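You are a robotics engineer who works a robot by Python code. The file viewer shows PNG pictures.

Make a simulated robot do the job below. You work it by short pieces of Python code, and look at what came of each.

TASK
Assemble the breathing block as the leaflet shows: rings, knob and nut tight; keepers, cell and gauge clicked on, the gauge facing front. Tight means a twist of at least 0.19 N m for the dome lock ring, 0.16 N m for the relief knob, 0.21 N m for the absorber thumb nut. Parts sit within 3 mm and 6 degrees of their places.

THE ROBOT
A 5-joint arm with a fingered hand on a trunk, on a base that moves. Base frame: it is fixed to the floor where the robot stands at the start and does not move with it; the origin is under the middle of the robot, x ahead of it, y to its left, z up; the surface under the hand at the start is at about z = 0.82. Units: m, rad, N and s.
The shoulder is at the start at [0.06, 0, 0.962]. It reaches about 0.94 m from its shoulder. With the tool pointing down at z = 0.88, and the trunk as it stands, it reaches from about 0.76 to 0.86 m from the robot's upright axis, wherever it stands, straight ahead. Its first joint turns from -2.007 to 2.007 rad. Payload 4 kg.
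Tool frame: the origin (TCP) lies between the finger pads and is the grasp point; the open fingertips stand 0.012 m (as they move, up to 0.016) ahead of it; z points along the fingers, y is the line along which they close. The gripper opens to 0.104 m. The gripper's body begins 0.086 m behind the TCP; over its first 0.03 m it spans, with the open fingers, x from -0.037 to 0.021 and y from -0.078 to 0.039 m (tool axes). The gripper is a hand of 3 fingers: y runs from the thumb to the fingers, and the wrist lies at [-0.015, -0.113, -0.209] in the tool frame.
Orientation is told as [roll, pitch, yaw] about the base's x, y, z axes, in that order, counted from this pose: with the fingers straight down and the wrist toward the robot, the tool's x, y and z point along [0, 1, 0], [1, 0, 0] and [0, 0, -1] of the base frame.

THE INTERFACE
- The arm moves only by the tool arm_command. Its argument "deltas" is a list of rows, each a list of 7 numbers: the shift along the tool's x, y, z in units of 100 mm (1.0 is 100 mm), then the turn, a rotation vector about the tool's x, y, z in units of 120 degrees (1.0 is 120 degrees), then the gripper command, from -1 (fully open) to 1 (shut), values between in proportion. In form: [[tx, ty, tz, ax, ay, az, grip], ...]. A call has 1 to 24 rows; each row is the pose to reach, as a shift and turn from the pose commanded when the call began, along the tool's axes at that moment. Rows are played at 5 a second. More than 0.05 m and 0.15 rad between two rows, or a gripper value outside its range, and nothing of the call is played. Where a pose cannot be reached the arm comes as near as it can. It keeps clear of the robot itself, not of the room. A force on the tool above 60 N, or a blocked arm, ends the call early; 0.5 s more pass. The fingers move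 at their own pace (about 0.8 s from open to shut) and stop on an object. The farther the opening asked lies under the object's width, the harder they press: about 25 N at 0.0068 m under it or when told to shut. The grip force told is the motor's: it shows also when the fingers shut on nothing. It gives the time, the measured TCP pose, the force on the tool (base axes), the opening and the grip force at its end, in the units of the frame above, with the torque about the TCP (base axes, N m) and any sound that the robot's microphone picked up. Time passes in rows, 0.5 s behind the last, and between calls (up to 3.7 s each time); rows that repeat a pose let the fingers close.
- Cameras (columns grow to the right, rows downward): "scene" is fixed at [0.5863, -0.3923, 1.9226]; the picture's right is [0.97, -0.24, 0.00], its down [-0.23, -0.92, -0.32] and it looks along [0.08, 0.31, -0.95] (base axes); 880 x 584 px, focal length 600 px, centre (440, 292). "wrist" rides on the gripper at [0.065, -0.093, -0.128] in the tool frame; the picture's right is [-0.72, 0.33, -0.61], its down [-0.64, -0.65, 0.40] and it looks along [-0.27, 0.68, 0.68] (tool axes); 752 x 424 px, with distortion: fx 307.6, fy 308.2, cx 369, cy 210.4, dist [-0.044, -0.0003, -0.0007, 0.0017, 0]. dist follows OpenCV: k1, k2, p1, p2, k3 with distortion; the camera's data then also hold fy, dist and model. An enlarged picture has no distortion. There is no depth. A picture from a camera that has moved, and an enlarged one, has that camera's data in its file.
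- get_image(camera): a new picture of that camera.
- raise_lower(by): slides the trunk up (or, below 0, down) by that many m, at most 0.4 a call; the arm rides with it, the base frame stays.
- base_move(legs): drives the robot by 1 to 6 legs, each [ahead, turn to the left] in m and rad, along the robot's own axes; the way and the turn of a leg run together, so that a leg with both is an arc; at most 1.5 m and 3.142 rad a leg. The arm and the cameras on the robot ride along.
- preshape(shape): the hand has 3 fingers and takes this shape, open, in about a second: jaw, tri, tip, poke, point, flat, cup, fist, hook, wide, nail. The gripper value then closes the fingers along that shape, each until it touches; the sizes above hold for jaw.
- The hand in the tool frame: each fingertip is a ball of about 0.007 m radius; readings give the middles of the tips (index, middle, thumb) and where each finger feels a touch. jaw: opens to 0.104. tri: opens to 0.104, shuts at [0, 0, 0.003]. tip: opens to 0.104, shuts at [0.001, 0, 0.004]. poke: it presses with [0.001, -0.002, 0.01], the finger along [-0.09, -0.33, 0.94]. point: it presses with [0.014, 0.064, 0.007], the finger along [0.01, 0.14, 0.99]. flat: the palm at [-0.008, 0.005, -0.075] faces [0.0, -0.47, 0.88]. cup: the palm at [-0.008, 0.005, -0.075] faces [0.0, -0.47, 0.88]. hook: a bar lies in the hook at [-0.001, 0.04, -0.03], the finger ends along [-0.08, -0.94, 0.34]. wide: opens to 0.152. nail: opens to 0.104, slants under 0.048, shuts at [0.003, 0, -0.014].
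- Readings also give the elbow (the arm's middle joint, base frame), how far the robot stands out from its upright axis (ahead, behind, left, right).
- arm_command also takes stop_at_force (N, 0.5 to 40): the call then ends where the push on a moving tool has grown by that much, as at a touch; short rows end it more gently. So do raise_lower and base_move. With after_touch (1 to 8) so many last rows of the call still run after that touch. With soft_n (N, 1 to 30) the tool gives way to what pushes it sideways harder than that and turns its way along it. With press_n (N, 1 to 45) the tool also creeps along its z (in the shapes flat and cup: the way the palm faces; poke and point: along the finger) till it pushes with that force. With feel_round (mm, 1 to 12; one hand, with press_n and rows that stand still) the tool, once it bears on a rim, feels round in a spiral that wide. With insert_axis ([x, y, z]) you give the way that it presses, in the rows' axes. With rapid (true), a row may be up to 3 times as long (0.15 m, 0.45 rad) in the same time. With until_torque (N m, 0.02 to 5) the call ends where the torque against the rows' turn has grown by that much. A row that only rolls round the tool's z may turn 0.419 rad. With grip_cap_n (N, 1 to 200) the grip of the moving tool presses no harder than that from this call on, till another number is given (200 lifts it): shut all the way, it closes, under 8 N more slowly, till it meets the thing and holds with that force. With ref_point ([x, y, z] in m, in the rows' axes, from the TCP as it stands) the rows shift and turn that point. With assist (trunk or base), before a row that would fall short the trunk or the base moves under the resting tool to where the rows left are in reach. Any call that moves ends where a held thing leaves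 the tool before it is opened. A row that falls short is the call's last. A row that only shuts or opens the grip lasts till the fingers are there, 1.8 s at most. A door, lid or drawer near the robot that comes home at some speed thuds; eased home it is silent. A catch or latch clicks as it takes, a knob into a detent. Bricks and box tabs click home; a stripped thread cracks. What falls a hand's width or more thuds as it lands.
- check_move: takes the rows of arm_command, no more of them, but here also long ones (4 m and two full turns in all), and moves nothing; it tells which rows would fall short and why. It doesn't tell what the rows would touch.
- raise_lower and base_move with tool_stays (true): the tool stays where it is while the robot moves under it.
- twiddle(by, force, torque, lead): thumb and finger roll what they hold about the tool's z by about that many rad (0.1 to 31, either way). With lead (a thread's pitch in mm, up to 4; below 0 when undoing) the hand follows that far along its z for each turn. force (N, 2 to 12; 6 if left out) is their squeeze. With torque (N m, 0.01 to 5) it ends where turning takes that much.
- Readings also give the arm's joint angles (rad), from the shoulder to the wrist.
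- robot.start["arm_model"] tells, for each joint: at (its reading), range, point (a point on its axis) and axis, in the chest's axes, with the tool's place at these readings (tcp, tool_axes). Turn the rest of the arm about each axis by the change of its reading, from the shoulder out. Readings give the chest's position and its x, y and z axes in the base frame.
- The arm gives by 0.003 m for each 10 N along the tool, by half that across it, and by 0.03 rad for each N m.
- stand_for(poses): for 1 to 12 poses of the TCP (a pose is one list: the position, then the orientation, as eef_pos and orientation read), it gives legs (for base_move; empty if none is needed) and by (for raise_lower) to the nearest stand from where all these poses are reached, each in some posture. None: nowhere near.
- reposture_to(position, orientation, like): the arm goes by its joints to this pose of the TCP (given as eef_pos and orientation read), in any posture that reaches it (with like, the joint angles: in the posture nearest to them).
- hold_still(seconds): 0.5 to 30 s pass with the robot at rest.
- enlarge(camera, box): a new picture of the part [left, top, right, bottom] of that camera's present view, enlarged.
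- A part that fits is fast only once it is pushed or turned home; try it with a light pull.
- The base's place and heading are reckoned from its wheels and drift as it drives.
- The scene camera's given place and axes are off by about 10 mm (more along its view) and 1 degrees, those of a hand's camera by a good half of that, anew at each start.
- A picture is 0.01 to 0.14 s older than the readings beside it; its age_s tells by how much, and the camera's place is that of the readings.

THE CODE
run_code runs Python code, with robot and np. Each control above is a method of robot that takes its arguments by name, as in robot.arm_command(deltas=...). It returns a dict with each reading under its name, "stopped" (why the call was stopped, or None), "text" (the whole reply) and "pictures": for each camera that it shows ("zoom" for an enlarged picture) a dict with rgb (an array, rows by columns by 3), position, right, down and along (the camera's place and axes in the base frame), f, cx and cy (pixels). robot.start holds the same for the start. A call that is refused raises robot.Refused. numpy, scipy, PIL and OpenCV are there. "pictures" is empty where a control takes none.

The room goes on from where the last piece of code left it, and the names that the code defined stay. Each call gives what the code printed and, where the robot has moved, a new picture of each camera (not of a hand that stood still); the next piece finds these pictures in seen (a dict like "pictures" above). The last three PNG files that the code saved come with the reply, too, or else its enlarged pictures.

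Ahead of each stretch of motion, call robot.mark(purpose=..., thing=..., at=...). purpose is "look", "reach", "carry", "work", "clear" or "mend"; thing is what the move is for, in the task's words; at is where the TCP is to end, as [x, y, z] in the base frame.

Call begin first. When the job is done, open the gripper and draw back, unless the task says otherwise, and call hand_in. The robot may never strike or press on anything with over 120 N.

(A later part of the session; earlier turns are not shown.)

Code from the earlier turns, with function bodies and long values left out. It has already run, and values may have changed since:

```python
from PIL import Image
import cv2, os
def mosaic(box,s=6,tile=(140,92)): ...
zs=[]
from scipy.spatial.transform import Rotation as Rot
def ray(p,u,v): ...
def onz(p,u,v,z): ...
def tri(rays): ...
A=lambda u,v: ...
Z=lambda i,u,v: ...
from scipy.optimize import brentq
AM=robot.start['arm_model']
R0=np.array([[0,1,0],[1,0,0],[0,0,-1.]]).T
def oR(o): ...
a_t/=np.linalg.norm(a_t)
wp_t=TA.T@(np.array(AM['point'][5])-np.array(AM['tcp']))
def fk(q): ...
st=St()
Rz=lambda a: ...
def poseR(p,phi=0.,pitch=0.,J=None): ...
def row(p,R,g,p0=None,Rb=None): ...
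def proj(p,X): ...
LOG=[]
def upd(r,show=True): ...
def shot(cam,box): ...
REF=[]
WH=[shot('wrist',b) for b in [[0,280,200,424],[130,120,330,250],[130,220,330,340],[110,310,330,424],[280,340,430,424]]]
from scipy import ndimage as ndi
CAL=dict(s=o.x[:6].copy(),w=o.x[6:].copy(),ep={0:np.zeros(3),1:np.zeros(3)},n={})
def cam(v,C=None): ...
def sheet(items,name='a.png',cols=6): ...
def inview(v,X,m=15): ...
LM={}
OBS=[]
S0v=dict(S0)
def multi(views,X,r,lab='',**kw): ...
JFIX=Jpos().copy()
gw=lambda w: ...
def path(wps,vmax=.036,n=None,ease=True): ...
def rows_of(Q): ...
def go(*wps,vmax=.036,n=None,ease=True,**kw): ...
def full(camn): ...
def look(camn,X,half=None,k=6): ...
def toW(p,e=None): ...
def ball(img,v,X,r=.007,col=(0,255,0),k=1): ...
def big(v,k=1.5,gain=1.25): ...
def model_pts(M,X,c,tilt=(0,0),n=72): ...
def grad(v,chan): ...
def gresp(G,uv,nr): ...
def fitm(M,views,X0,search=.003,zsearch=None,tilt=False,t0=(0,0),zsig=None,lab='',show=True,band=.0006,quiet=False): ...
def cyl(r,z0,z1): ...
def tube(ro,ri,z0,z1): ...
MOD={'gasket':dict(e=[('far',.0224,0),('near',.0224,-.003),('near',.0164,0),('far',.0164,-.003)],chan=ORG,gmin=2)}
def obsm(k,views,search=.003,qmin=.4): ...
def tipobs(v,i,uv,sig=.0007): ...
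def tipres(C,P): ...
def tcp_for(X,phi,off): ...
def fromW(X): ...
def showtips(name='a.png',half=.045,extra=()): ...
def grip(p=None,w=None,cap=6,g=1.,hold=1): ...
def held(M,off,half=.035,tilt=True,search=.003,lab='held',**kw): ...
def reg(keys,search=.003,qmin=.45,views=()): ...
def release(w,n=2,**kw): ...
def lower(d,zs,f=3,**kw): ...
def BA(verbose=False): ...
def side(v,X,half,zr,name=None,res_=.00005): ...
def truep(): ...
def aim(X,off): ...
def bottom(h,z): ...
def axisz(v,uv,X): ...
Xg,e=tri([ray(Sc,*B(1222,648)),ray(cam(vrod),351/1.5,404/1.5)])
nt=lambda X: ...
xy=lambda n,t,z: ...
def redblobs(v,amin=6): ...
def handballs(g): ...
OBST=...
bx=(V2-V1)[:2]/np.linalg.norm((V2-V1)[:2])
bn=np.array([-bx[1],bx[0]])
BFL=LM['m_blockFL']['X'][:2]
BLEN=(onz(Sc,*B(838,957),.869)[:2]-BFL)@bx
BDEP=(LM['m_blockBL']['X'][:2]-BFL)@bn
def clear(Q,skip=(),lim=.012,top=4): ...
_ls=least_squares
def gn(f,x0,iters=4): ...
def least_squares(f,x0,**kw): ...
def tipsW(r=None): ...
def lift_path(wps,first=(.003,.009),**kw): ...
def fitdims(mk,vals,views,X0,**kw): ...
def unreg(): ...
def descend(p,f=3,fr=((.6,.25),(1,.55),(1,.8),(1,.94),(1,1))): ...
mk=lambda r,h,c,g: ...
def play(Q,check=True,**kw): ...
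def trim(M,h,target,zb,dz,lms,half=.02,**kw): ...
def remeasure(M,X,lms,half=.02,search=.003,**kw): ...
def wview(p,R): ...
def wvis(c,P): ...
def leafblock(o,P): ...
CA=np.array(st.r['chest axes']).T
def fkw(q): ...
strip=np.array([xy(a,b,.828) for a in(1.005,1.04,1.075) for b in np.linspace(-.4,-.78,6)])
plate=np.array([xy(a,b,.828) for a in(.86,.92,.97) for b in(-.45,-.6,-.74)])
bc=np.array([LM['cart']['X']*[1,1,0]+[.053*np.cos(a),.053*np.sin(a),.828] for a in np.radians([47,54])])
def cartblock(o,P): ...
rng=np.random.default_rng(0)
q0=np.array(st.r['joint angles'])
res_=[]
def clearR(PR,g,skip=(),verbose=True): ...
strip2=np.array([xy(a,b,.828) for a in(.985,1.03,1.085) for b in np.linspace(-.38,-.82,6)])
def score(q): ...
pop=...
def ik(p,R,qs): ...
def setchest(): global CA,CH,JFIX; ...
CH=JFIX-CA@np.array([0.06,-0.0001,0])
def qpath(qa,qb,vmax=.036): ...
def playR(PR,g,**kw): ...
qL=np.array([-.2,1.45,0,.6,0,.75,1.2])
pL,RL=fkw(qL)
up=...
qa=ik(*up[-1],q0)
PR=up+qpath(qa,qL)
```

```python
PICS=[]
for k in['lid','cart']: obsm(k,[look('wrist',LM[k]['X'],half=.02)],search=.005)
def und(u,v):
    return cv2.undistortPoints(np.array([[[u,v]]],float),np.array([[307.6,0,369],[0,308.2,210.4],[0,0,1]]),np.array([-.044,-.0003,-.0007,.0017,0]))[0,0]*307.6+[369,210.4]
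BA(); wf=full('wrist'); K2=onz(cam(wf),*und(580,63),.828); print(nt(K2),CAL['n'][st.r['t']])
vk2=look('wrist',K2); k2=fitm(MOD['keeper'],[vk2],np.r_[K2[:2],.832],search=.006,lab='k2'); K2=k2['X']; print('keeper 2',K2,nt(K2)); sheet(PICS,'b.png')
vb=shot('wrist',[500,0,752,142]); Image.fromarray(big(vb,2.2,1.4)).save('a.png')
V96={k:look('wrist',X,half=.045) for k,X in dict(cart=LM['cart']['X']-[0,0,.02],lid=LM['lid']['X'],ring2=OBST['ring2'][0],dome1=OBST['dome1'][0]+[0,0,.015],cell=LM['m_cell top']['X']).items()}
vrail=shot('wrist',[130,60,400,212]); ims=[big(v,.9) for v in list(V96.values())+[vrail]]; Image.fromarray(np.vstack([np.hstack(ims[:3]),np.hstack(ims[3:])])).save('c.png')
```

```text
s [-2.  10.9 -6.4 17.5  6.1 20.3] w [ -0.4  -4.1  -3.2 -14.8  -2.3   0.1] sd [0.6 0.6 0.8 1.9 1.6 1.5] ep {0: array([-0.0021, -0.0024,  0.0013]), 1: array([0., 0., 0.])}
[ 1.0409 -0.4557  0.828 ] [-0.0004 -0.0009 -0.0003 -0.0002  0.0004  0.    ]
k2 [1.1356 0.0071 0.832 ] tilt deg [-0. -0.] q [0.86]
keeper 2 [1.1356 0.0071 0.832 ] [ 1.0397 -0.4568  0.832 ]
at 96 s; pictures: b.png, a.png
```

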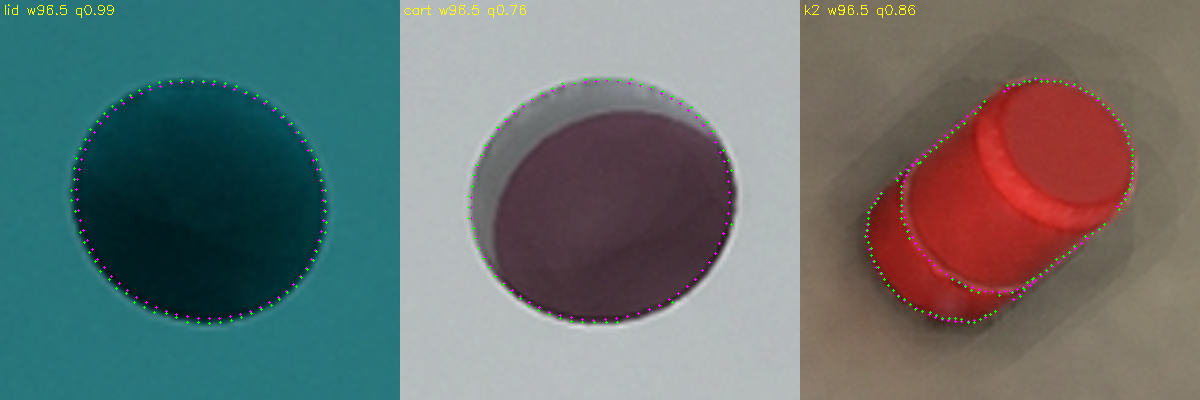

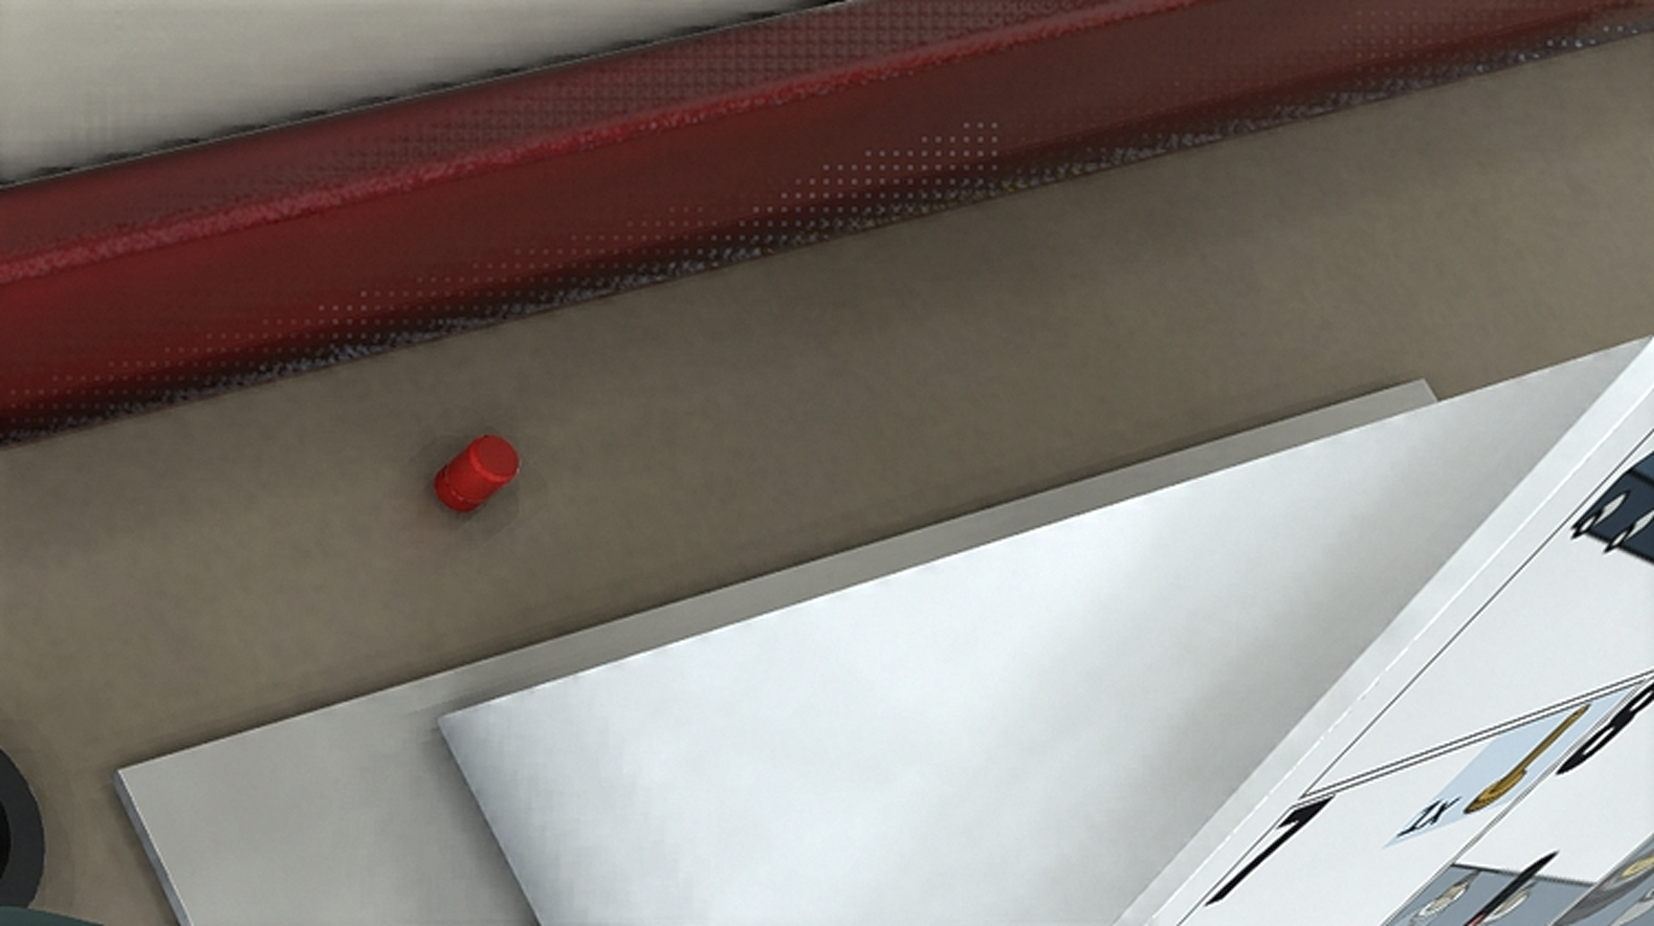

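```python
Image.fromarray(big(vrail,1.8,1.4)).save('a.png')
vsr=shot('scene',[520,40,666,137]); Image.fromarray(big(vsr,1.6,1.5)).save('b.png')
m5=mosaic([0,230,420,584],s=3.5); Image.fromarray(np.clip(m5*1.7,0,255).astype(np.uint8)).save('c.png')
```

```text
at 96 s; pictures: a.png, b.png, c.png
```

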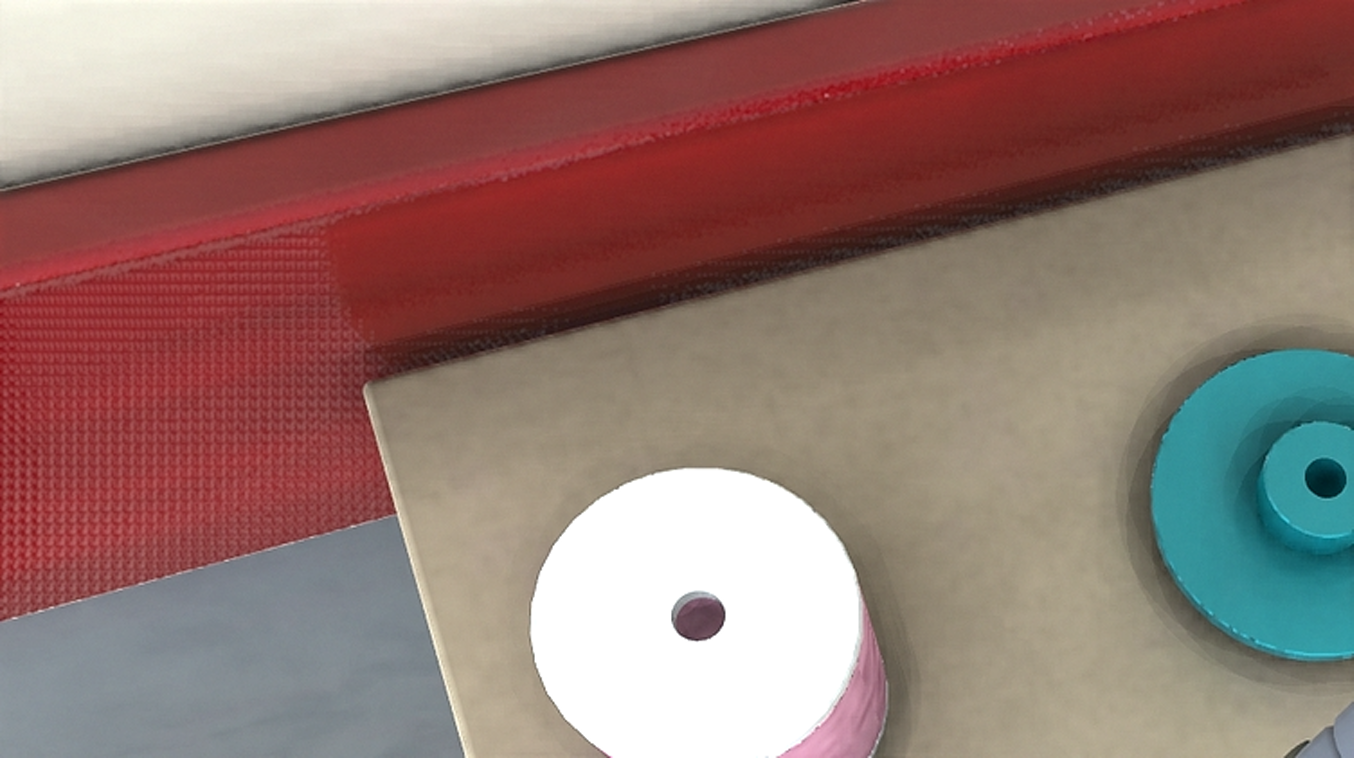

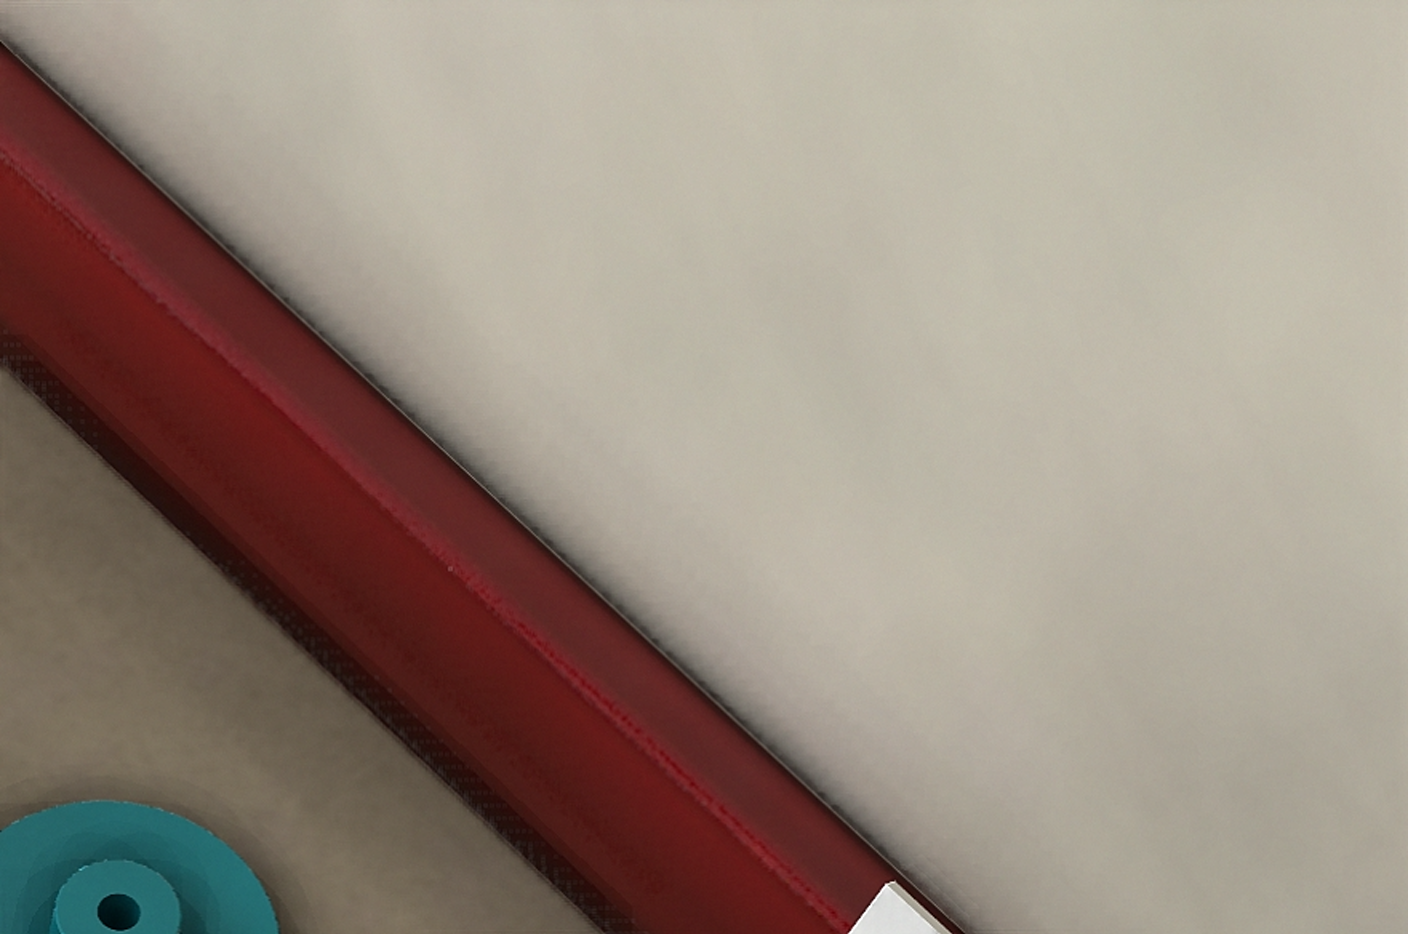

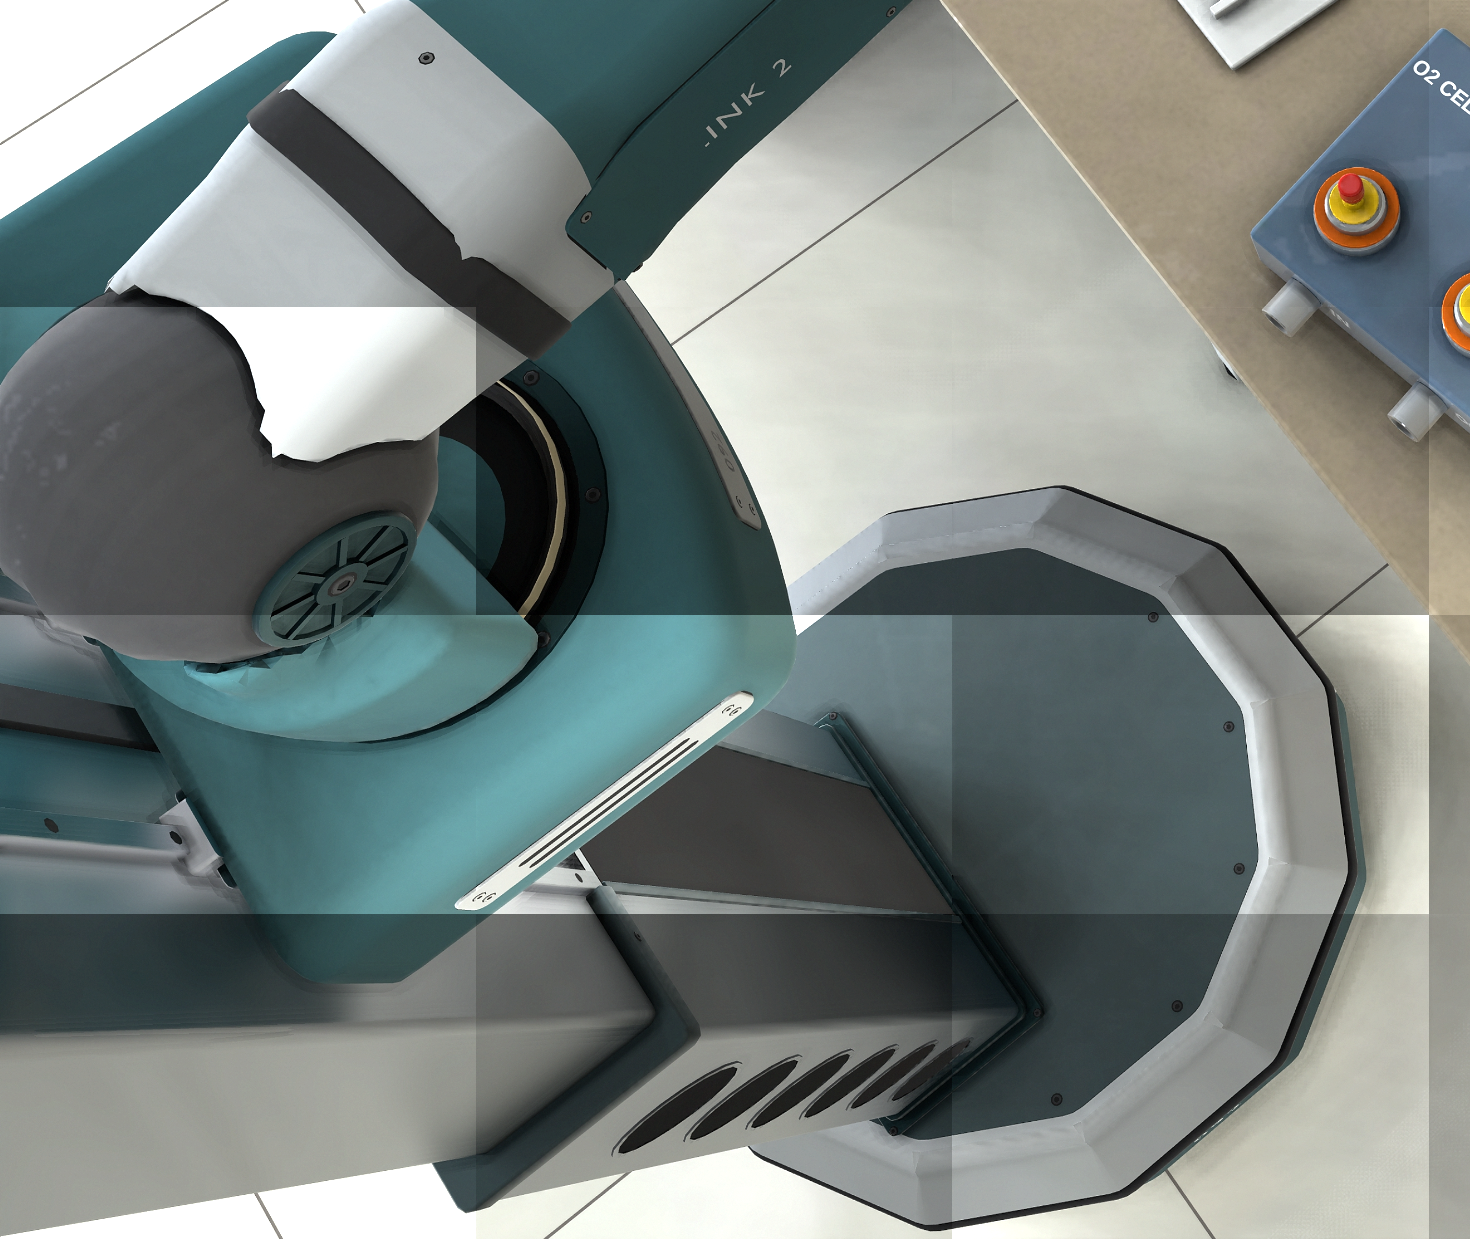

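```python
Sc=cam(S0v)
e1,e2=onz(Sc,293,258,.82),onz(Sc,550,584,.82); tt=(e1-e2)[:2]/np.linalg.norm((e1-e2)[:2]); nn=np.array([tt[1],-tt[0]]); print('edge',nt(e1),'heading',np.degrees(np.arctan2(nn[1],nn[0])))
def nz(c,uv):
    o,d=ray(c,*uv); return nt(o)[[0,2]],nt(d)[[0,2]]
def cross(*L):
    A_=np.zeros((2,2));b=np.zeros(2)
    for o,d in L:
        d=d/np.linalg.norm(d);P=np.eye(2)-np.outer(d,d);A_+=P;b+=P@o
    return np.linalg.solve(A_,b)
cs,cr,cb=cam(vsr),cam(vrail),cam(vb)
print('rail/wall',cross(nz(cs,(500/1.6,495/1.6)),nz(cr,(600/1.8,57/1.8))),cross(nz(cs,(800/1.6,776/1.6)),nz(cb,(400/2.2,92/2.2))))
print('rail front top',cross(nz(cs,(500/1.6,612/1.6)),nz(cr,(600/1.8,145/1.8))))
print('table back',cross(nz(cs,(400/1.6,740/1.6)),nz(cr,(800/1.8,272/1.8))),nt(onz(cb,600/2.2,295/2.2,.82)),nt(onz(cr,367/1.8,384/1.8,.82)))
print('plate',nt(onz(cb,118/2.2,771/2.2,.823)),nt(onz(cb,1424/2.2,380/2.2,.823)),'prop foot',nt(onz(cb,440/2.2,717/2.2,.823)))
print('keeper',nt(K2))
o,d=ray(cb,1600/2.2,352/2.2); tg=nt(onz(cb,440/2.2,717/2.2,.823))[1]; s=(tg-nt(o)[1])/nt(d)[1]; print('prop back edge',nt(o+s*d))
X,e=tri([ray(Sc,816,320),ray(cam(zs[2]),*Z(2,1112,466)[1:])]); print('TR',nt(X),e,'TL',nt(onz(cs,890/1.6,884/1.6,X[2])),nt(onz(cs,896/1.6,881/1.6,X[2]-.002)))
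print('BL',nt(LM['m_leafBL']['X']))
Cc=lambda u,v:(u/3.5,230+v/3.5); BC=JFIX-CA@[.06,0,0]
loc=lambda X:np.r_[(CA.T@(X-BC))[:2],X[2]]
# column corner edge: vertical line; the base's top from its symmetry
for z in(.2,.25,.3,.35): print(z,'col foot corners',loc(onz(Sc,*Cc(1040,1014),z)),loc(onz(Sc,*Cc(833,715),z)),loc(onz(Sc,*Cc(893,1133),z)))
for z in(.7,.75,.8,.85): print(z,'collar',loc(onz(Sc,*Cc(700,1035),z)),loc(onz(Sc,*Cc(655,1018),z)))
for z in(1.1,1.15,1.2): print(z,'chest',loc(onz(Sc,*Cc(795,680),z)),loc(onz(Sc,*Cc(405,982),z)))
```

```text
edge [ 0.4358 -0.0532  0.82  ] heading 23.75260084957353
rail/wall [1.1244 0.8491] [1.1005 0.8831]
rail front top [1.091  0.8663]
table back [1.0736 0.8316] [ 1.0829 -0.519   0.82  ] [1.0794 0.0459 0.82  ]
plate [ 0.997  -0.3287  0.823 ] [ 0.999  -0.7485  0.823 ] prop foot [ 0.9876 -0.4128  0.823 ]
keeper [ 1.0423 -0.451   0.832 ]
prop back edge [ 0.9383 -0.4128  0.9906]
TR [ 0.9594 -0.7486  1.0841] [np.float64(3.5180111397561415e-05), np.float64(3.5180111397797635e-05)] TL [ 0.9561 -0.3289  1.0841] [ 0.9587 -0.3285  1.0821]
BL [ 0.8079 -0.329   0.8222]
0.2 col foot corners [-0.0458 -0.1333  0.2   ] [-0.0462  0.1578  0.2   ] [-0.1797 -0.1322  0.2   ]
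0.25 col foot corners [-0.0366 -0.1397  0.25  ] [-0.037  0.143  0.25 ] [-0.1666 -0.1386  0.25  ]
0.3 col foot corners [-0.0274 -0.1461  0.3   ] [-0.0277  0.1281  0.3   ] [-0.1535 -0.1451  0.3   ]
0.35 col foot corners [-0.0182 -0.1525  0.35  ] [-0.0185  0.1133  0.35  ] [-0.1404 -0.1515  0.35  ]
0.7 collar [-0.103 -0.089  0.7  ] [-0.1174 -0.066   0.7   ]
0.75 collar [-0.0877 -0.0998  0.75  ] [-0.1015 -0.0778  0.75  ]
0.8 collar [-0.0724 -0.1107  0.8   ] [-0.0856 -0.0896  0.8   ]
0.85 collar [-0.0571 -0.1215  0.85  ] [-0.0697 -0.1014  0.85  ]
1.1 chest [ 0.1156 -0.089   1.1   ] [-0.0553 -0.091   1.1   ]
1.15 chest [ 0.1251 -0.1051  1.15  ] [-0.0355 -0.107   1.15  ]
1.2 chest [ 0.1345 -0.1212  1.2   ] [-0.0156 -0.1229  1.2   ]
at 96 s; pictures: none, as the robot has not moved
```

```python
c0=cam(zs[0]); c2=cam(zs[2])
Image.fromarray(big(zs[2],2,1.4)[:500,:700]).save('a.png')
def edge_on_col(v,u,v0,v1):
    f=ndi.gaussian_filter(v['rgb'].astype(float),(0.7,0.7,0)); red=f[v0:v1,u,0]/(f[v0:v1,u].sum(1)+1); g=np.gradient(red); return v0+g.argmax(),v0+g.argmin()
for u in(70,100,130):
    a,b=edge_on_col(zs[2],u,2,190); print(u,a,b,'wall',cross(nz(c2,(u,a)),nz(cr,(600/1.8,57/1.8))),cross(nz(c2,(u,a)),nz(cs,(500/1.6,495/1.6))),'table back',nt(onz(c2,u,b,.82)))
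wf=full('wrist'); cf=cam(wf)
print('skirting/floor',nt(onz(cf,*und(100,290),0)),nt(onz(cf,*und(200,261),0)),'skirting top',nz(cf,und(100,279)))
print('scene skirting',nt(onz(Sc,*A(300,140),0)),nt(onz(Sc,*A(500,340),0)), cross(nz(Sc,A(480,235)),nz(cf,und(100,279))))
```

```text
70 34 89 wall [1.1251 0.8482] [1.125  0.8482] table back [ 1.0834 -0.2745  0.82  ]
100 58 111 wall [1.1256 0.8476] [1.1254 0.8477] table back [ 1.083  -0.3143  0.82  ]
130 82 132 wall [1.126  0.8471] [1.1257 0.8472] table back [ 1.0846 -0.3568  0.82  ]
skirting/floor [1.105  0.7117 0.    ] [1.0931 0.3697 0.    ] skirting top (array([0.888 , 1.1459]), array([ 0.1822, -0.8239]))
scene skirting [1.0897 0.8485 0.    ] [1.0985 0.6023 0.    ] [1.1372 0.0192]
at 96 s; pictures: a.png
```

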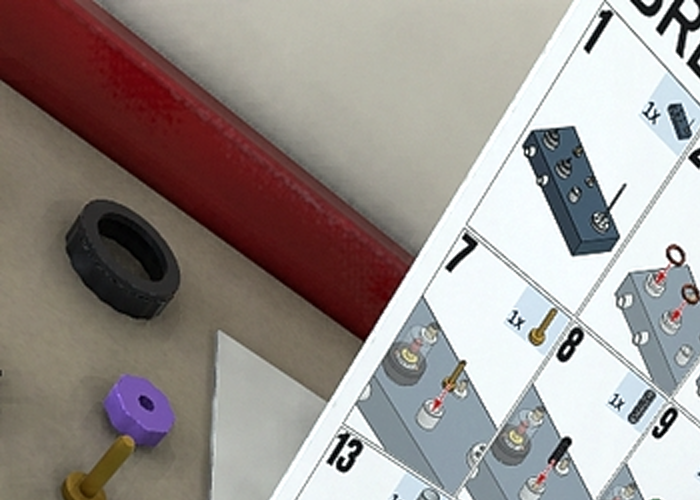

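```python
def skel(q,CHx=None,CAx=None):
    CHx=CH if CHx is None else CHx; CAx=CA if CAx is None else CAx
    R=np.eye(3);t=np.zeros(3);out={}
    for i in [0,1,3,5,6]:
        ax=np.array(AM['axis'][i]);ax=ax/np.linalg.norm(ax);pt=np.array(AM['point'][i])
        out[i]=CHx+CAx@(R@pt+t)
        Ri=Rot.from_rotvec(ax*(q[i]-AM['at'][i])).as_matrix(); t=t+R@(pt-Ri@pt);R=R@Ri
        if i==3: out[4]=CHx+CAx@(R@np.array(AM['point'][4])+t)
    return out
sk=skel(np.array(st.r['joint angles'])); print(sk[3],st.r['elbow'])
va=shot('scene',[340,0,540,133]); im=big(va,1.9,1.6)
for X,rr in[(sk[5],.04),(sk[6],.035),(sk[5]+(sk[3]-sk[5])*.2,.035),(sk[5]+(sk[3]-sk[5])*.45,.04)]: ball(im,va,X,r=rr,k=1.9)
ball(im,va,cf['position'],r=.015,k=1.9,col=(255,0,255)); Image.fromarray(im).save('a.png')
def oldw(t):
    L=[l for l in LOG if l['t']==t][0]; c=wview(np.array(L['eef_pos']),oR(L['orientation'])); c.update(cam='wrist',epoch=1,t=t,r=L); return cam(c)
c41,c80=oldw(41.2),oldw(79.9)
for nm,c,uv in[('foot41',c41,(76,257)),('foot80',c80,(78,247)),('foot80r',c80,(97,250))]: print(nm,nt(onz(c,*und(*uv),0.0)),nt(c['position']))
print('scene foot',nt(onz(Sc,*Cc(1228,368),0.0)))
for uv in[(150,254),(257,256),(257,246)]:
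    print([np.round(nt(onz(c41,*und(*uv),z)),3) for z in(.12,.2)])
print('leg top',[np.round(nt(onz(c41,*und(*uv),.75)),3) for uv in[(257,160),(257,200),(257,213)]])
```

```text
[0.522  0.0305 1.3267] [0.5241, 0.0286, 1.327]
foot41 [ 0.4848 -0.0042  0.    ] [ 0.3379 -0.0842  0.9375]
foot80 [0.4855 0.0009 0.    ] [ 0.3465 -0.1184  0.9619]
foot80r [ 0.52   -0.0142  0.    ] [ 0.3465 -0.1184  0.9619]
scene foot [0.4773 0.0035 0.    ]
[array([ 0.599, -0.004,  0.12 ]), array([ 0.574, -0.011,  0.2  ])]
[array([ 0.885, -0.001,  0.12 ]), array([ 0.831, -0.009,  0.2  ])]
[array([0.884, 0.029, 0.12 ]), array([0.831, 0.018, 0.2  ])]
leg top [array([0.462, 0.005, 0.75 ]), array([ 0.463, -0.025,  0.75 ]), array([ 0.463, -0.035,  0.75 ])]
at 96 s; pictures: a.png
```

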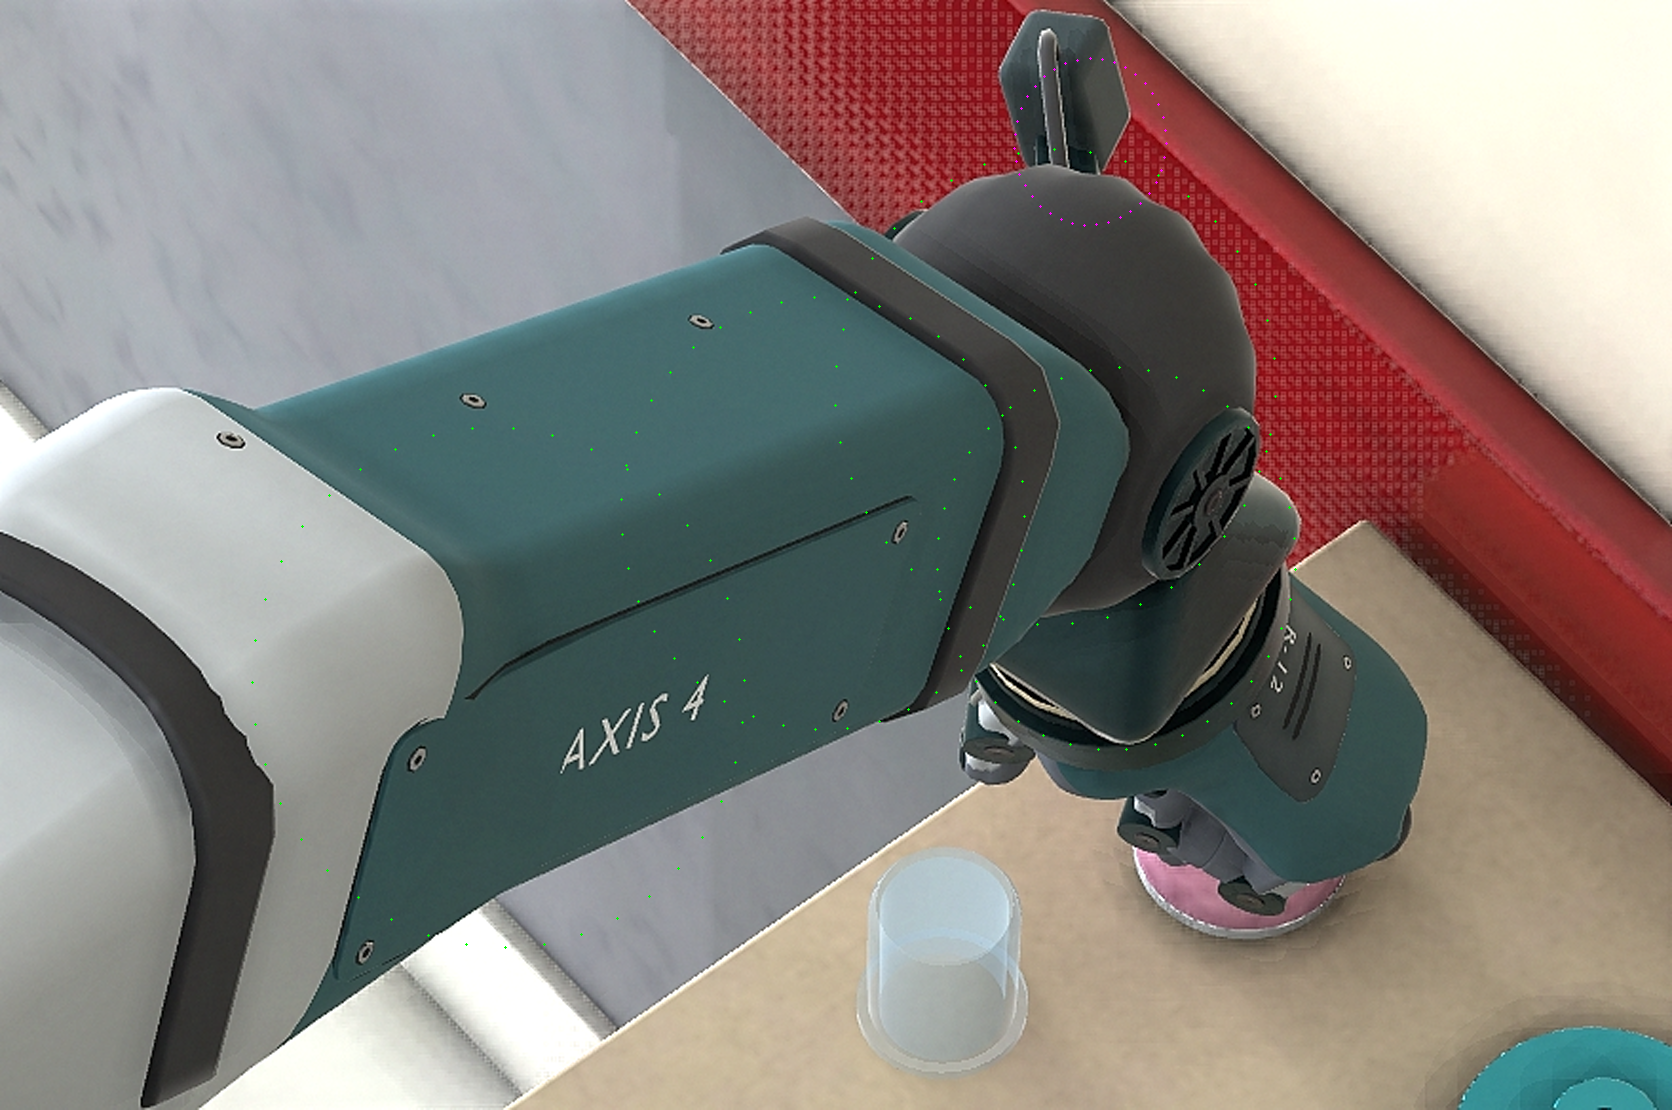

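```python
PSN=np.arctan2(nn[1],nn[0]); print('base centre',nt(BC),'heading-n',np.degrees(np.arctan2(CA[1,0],CA[0,0])-PSN))
def poseY(p,gam,psi,J):
    """tool's y at heading psi and tipped down by gam; the roll about y follows from the arm's plane"""
    def RR(ph): return Rz(psi)@Rot.from_rotvec([0,gam,0]).as_matrix()@Rot.from_rotvec([ph,0,0]).as_matrix()@R0
    def f(ph):
        R=RR(ph); W=np.array(p)+R@wp_t-J; a=R@a_t; return W[0]*a[1]-W[1]*a[0]
    return RR(brentq(f,-.8,.8))
def ikc(p,R,CHx,CAx,qs=(0,1.4,0,1.3,0,.3,0)):
    idx=[0,1,3,5,6]
    def f(x):
        q=np.zeros(7); q[idx]=x; P,Q=fk(q); return np.r_[CHx+CAx@P-p,.2*Rot.from_matrix(CAx@Q@R.T).as_rotvec()]
    o_=_ls(f,np.array(qs)[idx]); q=np.zeros(7); q[idx]=o_.x; return q,np.abs(o_.fun).max()
HB=[('itip',(.001,.007,.004),.008),('i2',(.003,.016,-.015),.01),('i3',(.005,.026,-.04),.012),('mcp',(.008,.027,-.08),.014),('mcp2',(-.02,.027,-.08),.014),('back',(-.008,.005,-.11),.025),
 ('ttip',(0,-.008,.003),.009),('t3',(0,-.035,-.045),.015),('t4',(0,-.053,-.085),.024),('ring',(-.015,-.065,-.145),.038),('blk',(-.015,-.083,-.168),.045),('wrist',tuple(wp_t),.039),('cam',(.07,-.1,-.135),.024)]
def slotclear(p,R,CHx,CAx,e=None):
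    q,err=ikc(p,R,CHx,CAx); sk=skel(q,CHx,CAx); B_=[(n_,p+R@np.array(c),r_) for n_,c,r_ in HB]+[('forearm',sk[5]+(sk[3]-sk[5])*u,.036) for u in np.linspace(.05,.7,14)]
    out={}
    for nm,X,rad in B_:
        if e is not None: X=toW(X,e)[0]
        n_,t_,z_=nt(X); D={}
        for k,(a,b,t0,t1) in dict(leaflet=((.811,.822),(.960,1.084),-.749,-.3285),wedge=((.9876,.823),(.93,1.02),-.67,-.4128)).items():
            E=np.array(b)-a; s=np.clip((np.array([n_,z_])-a)@E/(E@E),0,1); D[k]=np.linalg.norm([*(np.array([n_,z_])-a-s*E),max(0,t_-t1,t0-t_)])
        D['wall']=1.125-n_; D['rail']=np.hypot(max(0,1.10-n_),max(0,z_-.85))
        for k in('ring2','lid'): C,r_,zt=OBST[k]; D[k]=np.hypot(max(0,np.hypot(*(X-C)[:2])-r_),max(0,X[2]-zt))
        for k,d in D.items():
            if d-rad<out.get(k,(9,))[0]: out[k]=(round(float(d-rad),3),nm)
    return out,q,err
PICS=[]; X2,ms=multi([V96['ring2'],REF[3],WH[2]],onz(Sc,*A(1405,615),.835),.0185,'ring2 hole',search=.004,dr=.1); sheet(PICS,'a.png'); print(nt(X2))
OBST['ring2']=(X2,.0285,.836); OBST['lid']=(LM['lid']['X'],.038,.832)
for Jn in(.47,.495):
  for gam in(22,25,28):
    CAx=Rz(PSN); Jx=xy(Jn,-.385,1.42); CHx=Jx-CAx@[.06,0,0]
    p=xy(1.042,-.465,.8335); R=poseY(p,np.radians(gam),PSN,Jx); p=p-R@[0,0,.0035]
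    o_,q,err=slotclear(p,R,CHx,CAx); print(Jn,gam,{k:o_[k] for k in('leaflet','wall','wedge')},np.round(q,2),round(err,5))
```

```text
base centre [ 0.0955 -0.2508  1.3218] heading-n 0.3338052901367972
ring2 hole [1.0166 0.1557 0.8372] r [20.16 20.2  20.15] res [0.12 0.11 0.17]
[ 0.9932 -0.2669  0.8372]
0.47 22 {'leaflet': (0.003, 'forearm'), 'wall': (0.011, 'back'), 'wedge': (0.04, 'ttip')} [ 0.15  1.65  0.    0.94  0.    0.29 -0.18] 5e-05
0.47 25 {'leaflet': (0.011, 'forearm'), 'wall': (0.005, 'back'), 'wedge': (0.04, 'ttip')} [ 0.15  1.68  0.    0.85  0.    0.39 -0.17] 5e-05
0.47 28 {'leaflet': (0.017, 'forearm'), 'wall': (0.0, 'back'), 'wedge': (0.041, 'ttip')} [ 0.15  1.73  0.    0.74  0.    0.51 -0.17] 4e-05
0.495 22 {'leaflet': (0.007, 'forearm'), 'wall': (0.011, 'back'), 'wedge': (0.04, 'ttip')} [ 0.16  1.59  0.    1.09  0.    0.19 -0.19] 5e-05
0.495 25 {'leaflet': (0.016, 'forearm'), 'wall': (0.005, 'back'), 'wedge': (0.04, 'ttip')} [ 0.16  1.62  0.    1.02  0.    0.29 -0.18] 5e-05
0.495 28 {'leaflet': (0.024, 'forearm'), 'wall': (0.0, 'back'), 'wedge': (0.041, 'ttip')} [ 0.16  1.65  0.    0.94  0.    0.4  -0.18] 4e-05
at 96 s; pictures: a.png
```

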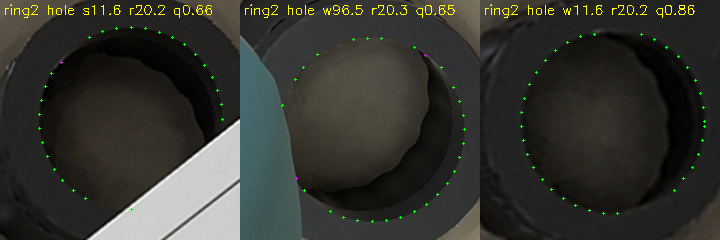

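```python
pC=JFIX+CA@[.42,.0,0]; pC[2]=1.13; RC=poseR(pC,0,np.radians(-24),J=JFIX); qC=ik(pC,RC,[0,.6,0,2.2,0,0,0]); print(qC)
qn=ik(st.p,st.R,st.r['joint angles']); PR=qpath(qn,qC); clearR(PR,st.g)
robot.mark(purpose='reach',thing='second red keeper behind the leaflet',at=list(xy(.92,-.385,1.23)))
r=playR(PR,np.linspace(st.g,gw(.02),len(PR)))
r=upd(robot.raise_lower(by=.10))
r=upd(robot.base_move(legs=[[.142,-1.046],[.142,1.040]])); print(r['text'])
EPOCH=2; CAL['ep'][2]=np.zeros(3)
```

```text
[ 0.036   0.3635  0.      2.1232  0.      0.428  -0.0002]
clearance [('cart', (0.119, 'itip')), ('dome1', (0.124, 'itip')), ('spring', (0.127, 'itip')), ('ring1', (0.152, 'itip'))]
t 99.8 p [0.6256, 0.0028, 1.128] o [-0.001, 0.421, 0.38] F [1.2, 0.7, -0.1] T [-0.02, -0.02, 0.02] gap 0.0212 gf 0.0 stop None {"joints allow a turn about the tool's z of": [0.0, 0.0]}
t 101.5 p [0.6264, 0.0031, 1.2278] o [-0.001, 0.421, 0.38] F [-0.4, 0.2, 0.1] T [-0.03, 0.01, 0.03] gap 0.0213 gf 0.1 stop None {}
t 107.4 p [0.8933, -0.0189, 1.2286] o [0.001, 0.421, 0.395] F [-1.0, -0.5, 0.2] T [-0.03, 0.0, -0.01] gap 0.0213 gf 0.1 stop None {}
t: 107.4
eef_pos: [0.8933, -0.0189, 1.2286]
orientation: [0.001, 0.421, 0.395]
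force: [-1.0, -0.5, 0.2]
torque: [-0.03, 0.0, -0.01]
finger_gap: 0.0213
gripper_force: 0.1
shape: tip
fingertips: [[-0.0001, 0.017, 0.0036], [-0.0093, -0.005, -0.0476], [-0.0013, -0.0173, 0.0023]]
joint angles: [0.038, 0.363, 0.0, 2.124, 0.0, 0.429, 0.002]
elbow: [0.6536, -0.1354, 1.727]
trunk travel left (down, up): [-0.934, 0.056]
robot x, y, heading: [0.4598, -0.2157, 0.431]
stands out: [0.553, 0.286, 0.326, 0.326]
chest position: [0.4581, -0.2188, 1.4212]
chest axes: [[0.9079, 0.4193, -0.0002], [-0.4193, 0.9079, -0.0001], [0.0002, 0.0002, 1.0]]
at 107 s; pictures: scene, wrist
```

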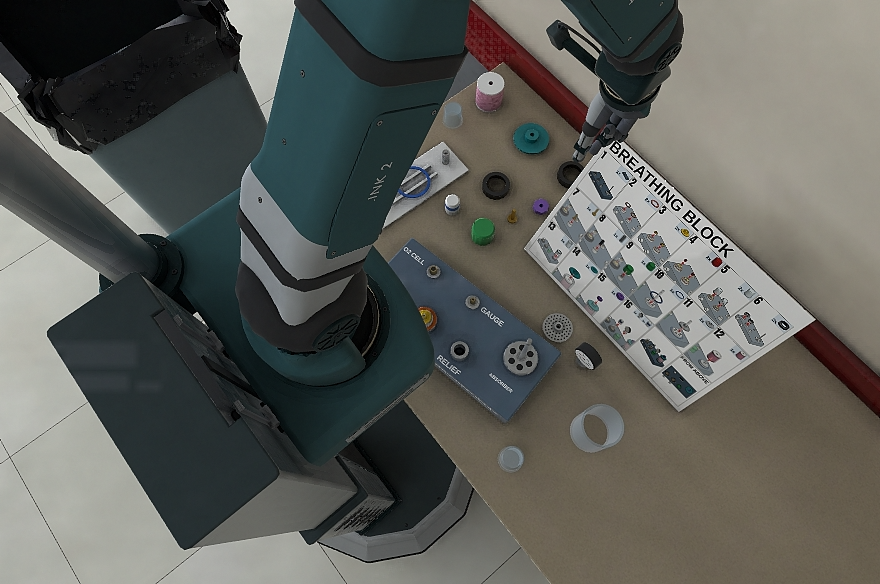

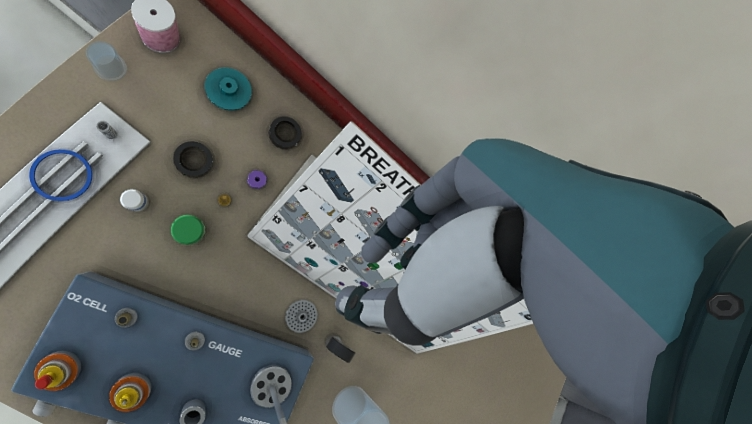

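```python
def newstand():
    global CH,CA,JFIX,BC
    CH=np.array(st.r['chest position']); CA=np.array(st.r['chest axes']).T; CA=Rz(np.arctan2(CA[1,0],CA[0,0])); JFIX=CH+CA@[.06,-.0001,0]; BC=CH.copy()
    st.p=st.pm.copy(); g=st.Rm.T@[0,0,-1]; q=ik(st.pm,st.Rm,st.r['joint angles']); st.R=fkw(q)[1]
newstand()
def regepoch(keys,search=.012):
    ms=[]
    for k in keys:
        L=LM[k]; v=look('wrist',L['X'],half=.03)
        if v is None or not inview(v,L['X'],25): continue
        m=fitm(MOD[L['M']],[v],L['X'],search=search,lab=k,quiet=True,band=.0012)
        if m['q'][0]>.6: ms.append(dict(k=k,v=v,uv=m['uv'][0],sig=.0002))
    def f(e):
        C=dict(CAL); C['ep']=dict(CAL['ep']); C['ep'][EPOCH]=e; out=[e/[.02,.02,.03]]
        for m in ms:
            c=cam(m['v'],C); X=LM[m['k']]['X']; out.append((proj(c,X)[0]-m['uv'])*np.linalg.norm(X-c['position'])/c['f']/.0005)
        return np.concatenate(out)
    o_=_ls(f,CAL['ep'][EPOCH],loss='cauchy',f_scale=2,x_scale=.001); CAL['ep'][EPOCH]=o_.x; e=o_.fun[3:].reshape(-1,2)
    print('epoch',o_.x,[(m['k'],round(float(np.linalg.norm(x)*.5),1)) for m,x in zip(ms,e)])
    OBS.extend(m for m,x in zip(ms,e) if np.linalg.norm(x)<5)
PICS=[]; regepoch(['lid','nut','cart','cellfl','gfl','sieve','relief','cellport']); sheet(PICS,'a.png',cols=4)
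print('centre',nt(toW(BC)[0]),'heading-n',np.degrees(np.arctan2(CA[1,0],CA[0,0])+CAL['ep'][2][2]-PSN))
V107={k:look('wrist',X,half=.04) for k,X in dict(ring1=OBST['ring1'][0],ring2=OBST['ring2'][0],knob=LM['m_knob top']['X'],poppet=LM['m_poppet top']['X'],cell=LM['m_cell top']['X'],spring=LM['m_spring top']['X'],gauge=Xg,nut=LM['nut']['X'],blue=xy(.71,-.073,.835)).items()}
vcol=shot('scene',[250,400,500,566]); im=big(vcol,1.6,1.7)
for x_,y_,z_ in[(-.037,-.14,z) for z in(.25,.4,.6,.82,.9,1.0,1.2)]: ball(im,vcol,toW(np.r_[(BC+CA@[x_,y_,0])[:2],z_])[0],r=.003,k=1.6)
Image.fromarray(im).save('b.png')
```

```text
epoch [ 0.0009  0.0005 -0.0048] [('lid', 1.0), ('nut', 0.4), ('cart', 1.4), ('cellfl', 0.1), ('gfl', 0.3), ('sieve', 0.5), ('relief', 0.7), ('cellport', 0.1)]
centre [ 0.3317 -0.3833  1.4212] heading-n 0.7635869803095817
at 107 s; pictures: a.png, b.png
```

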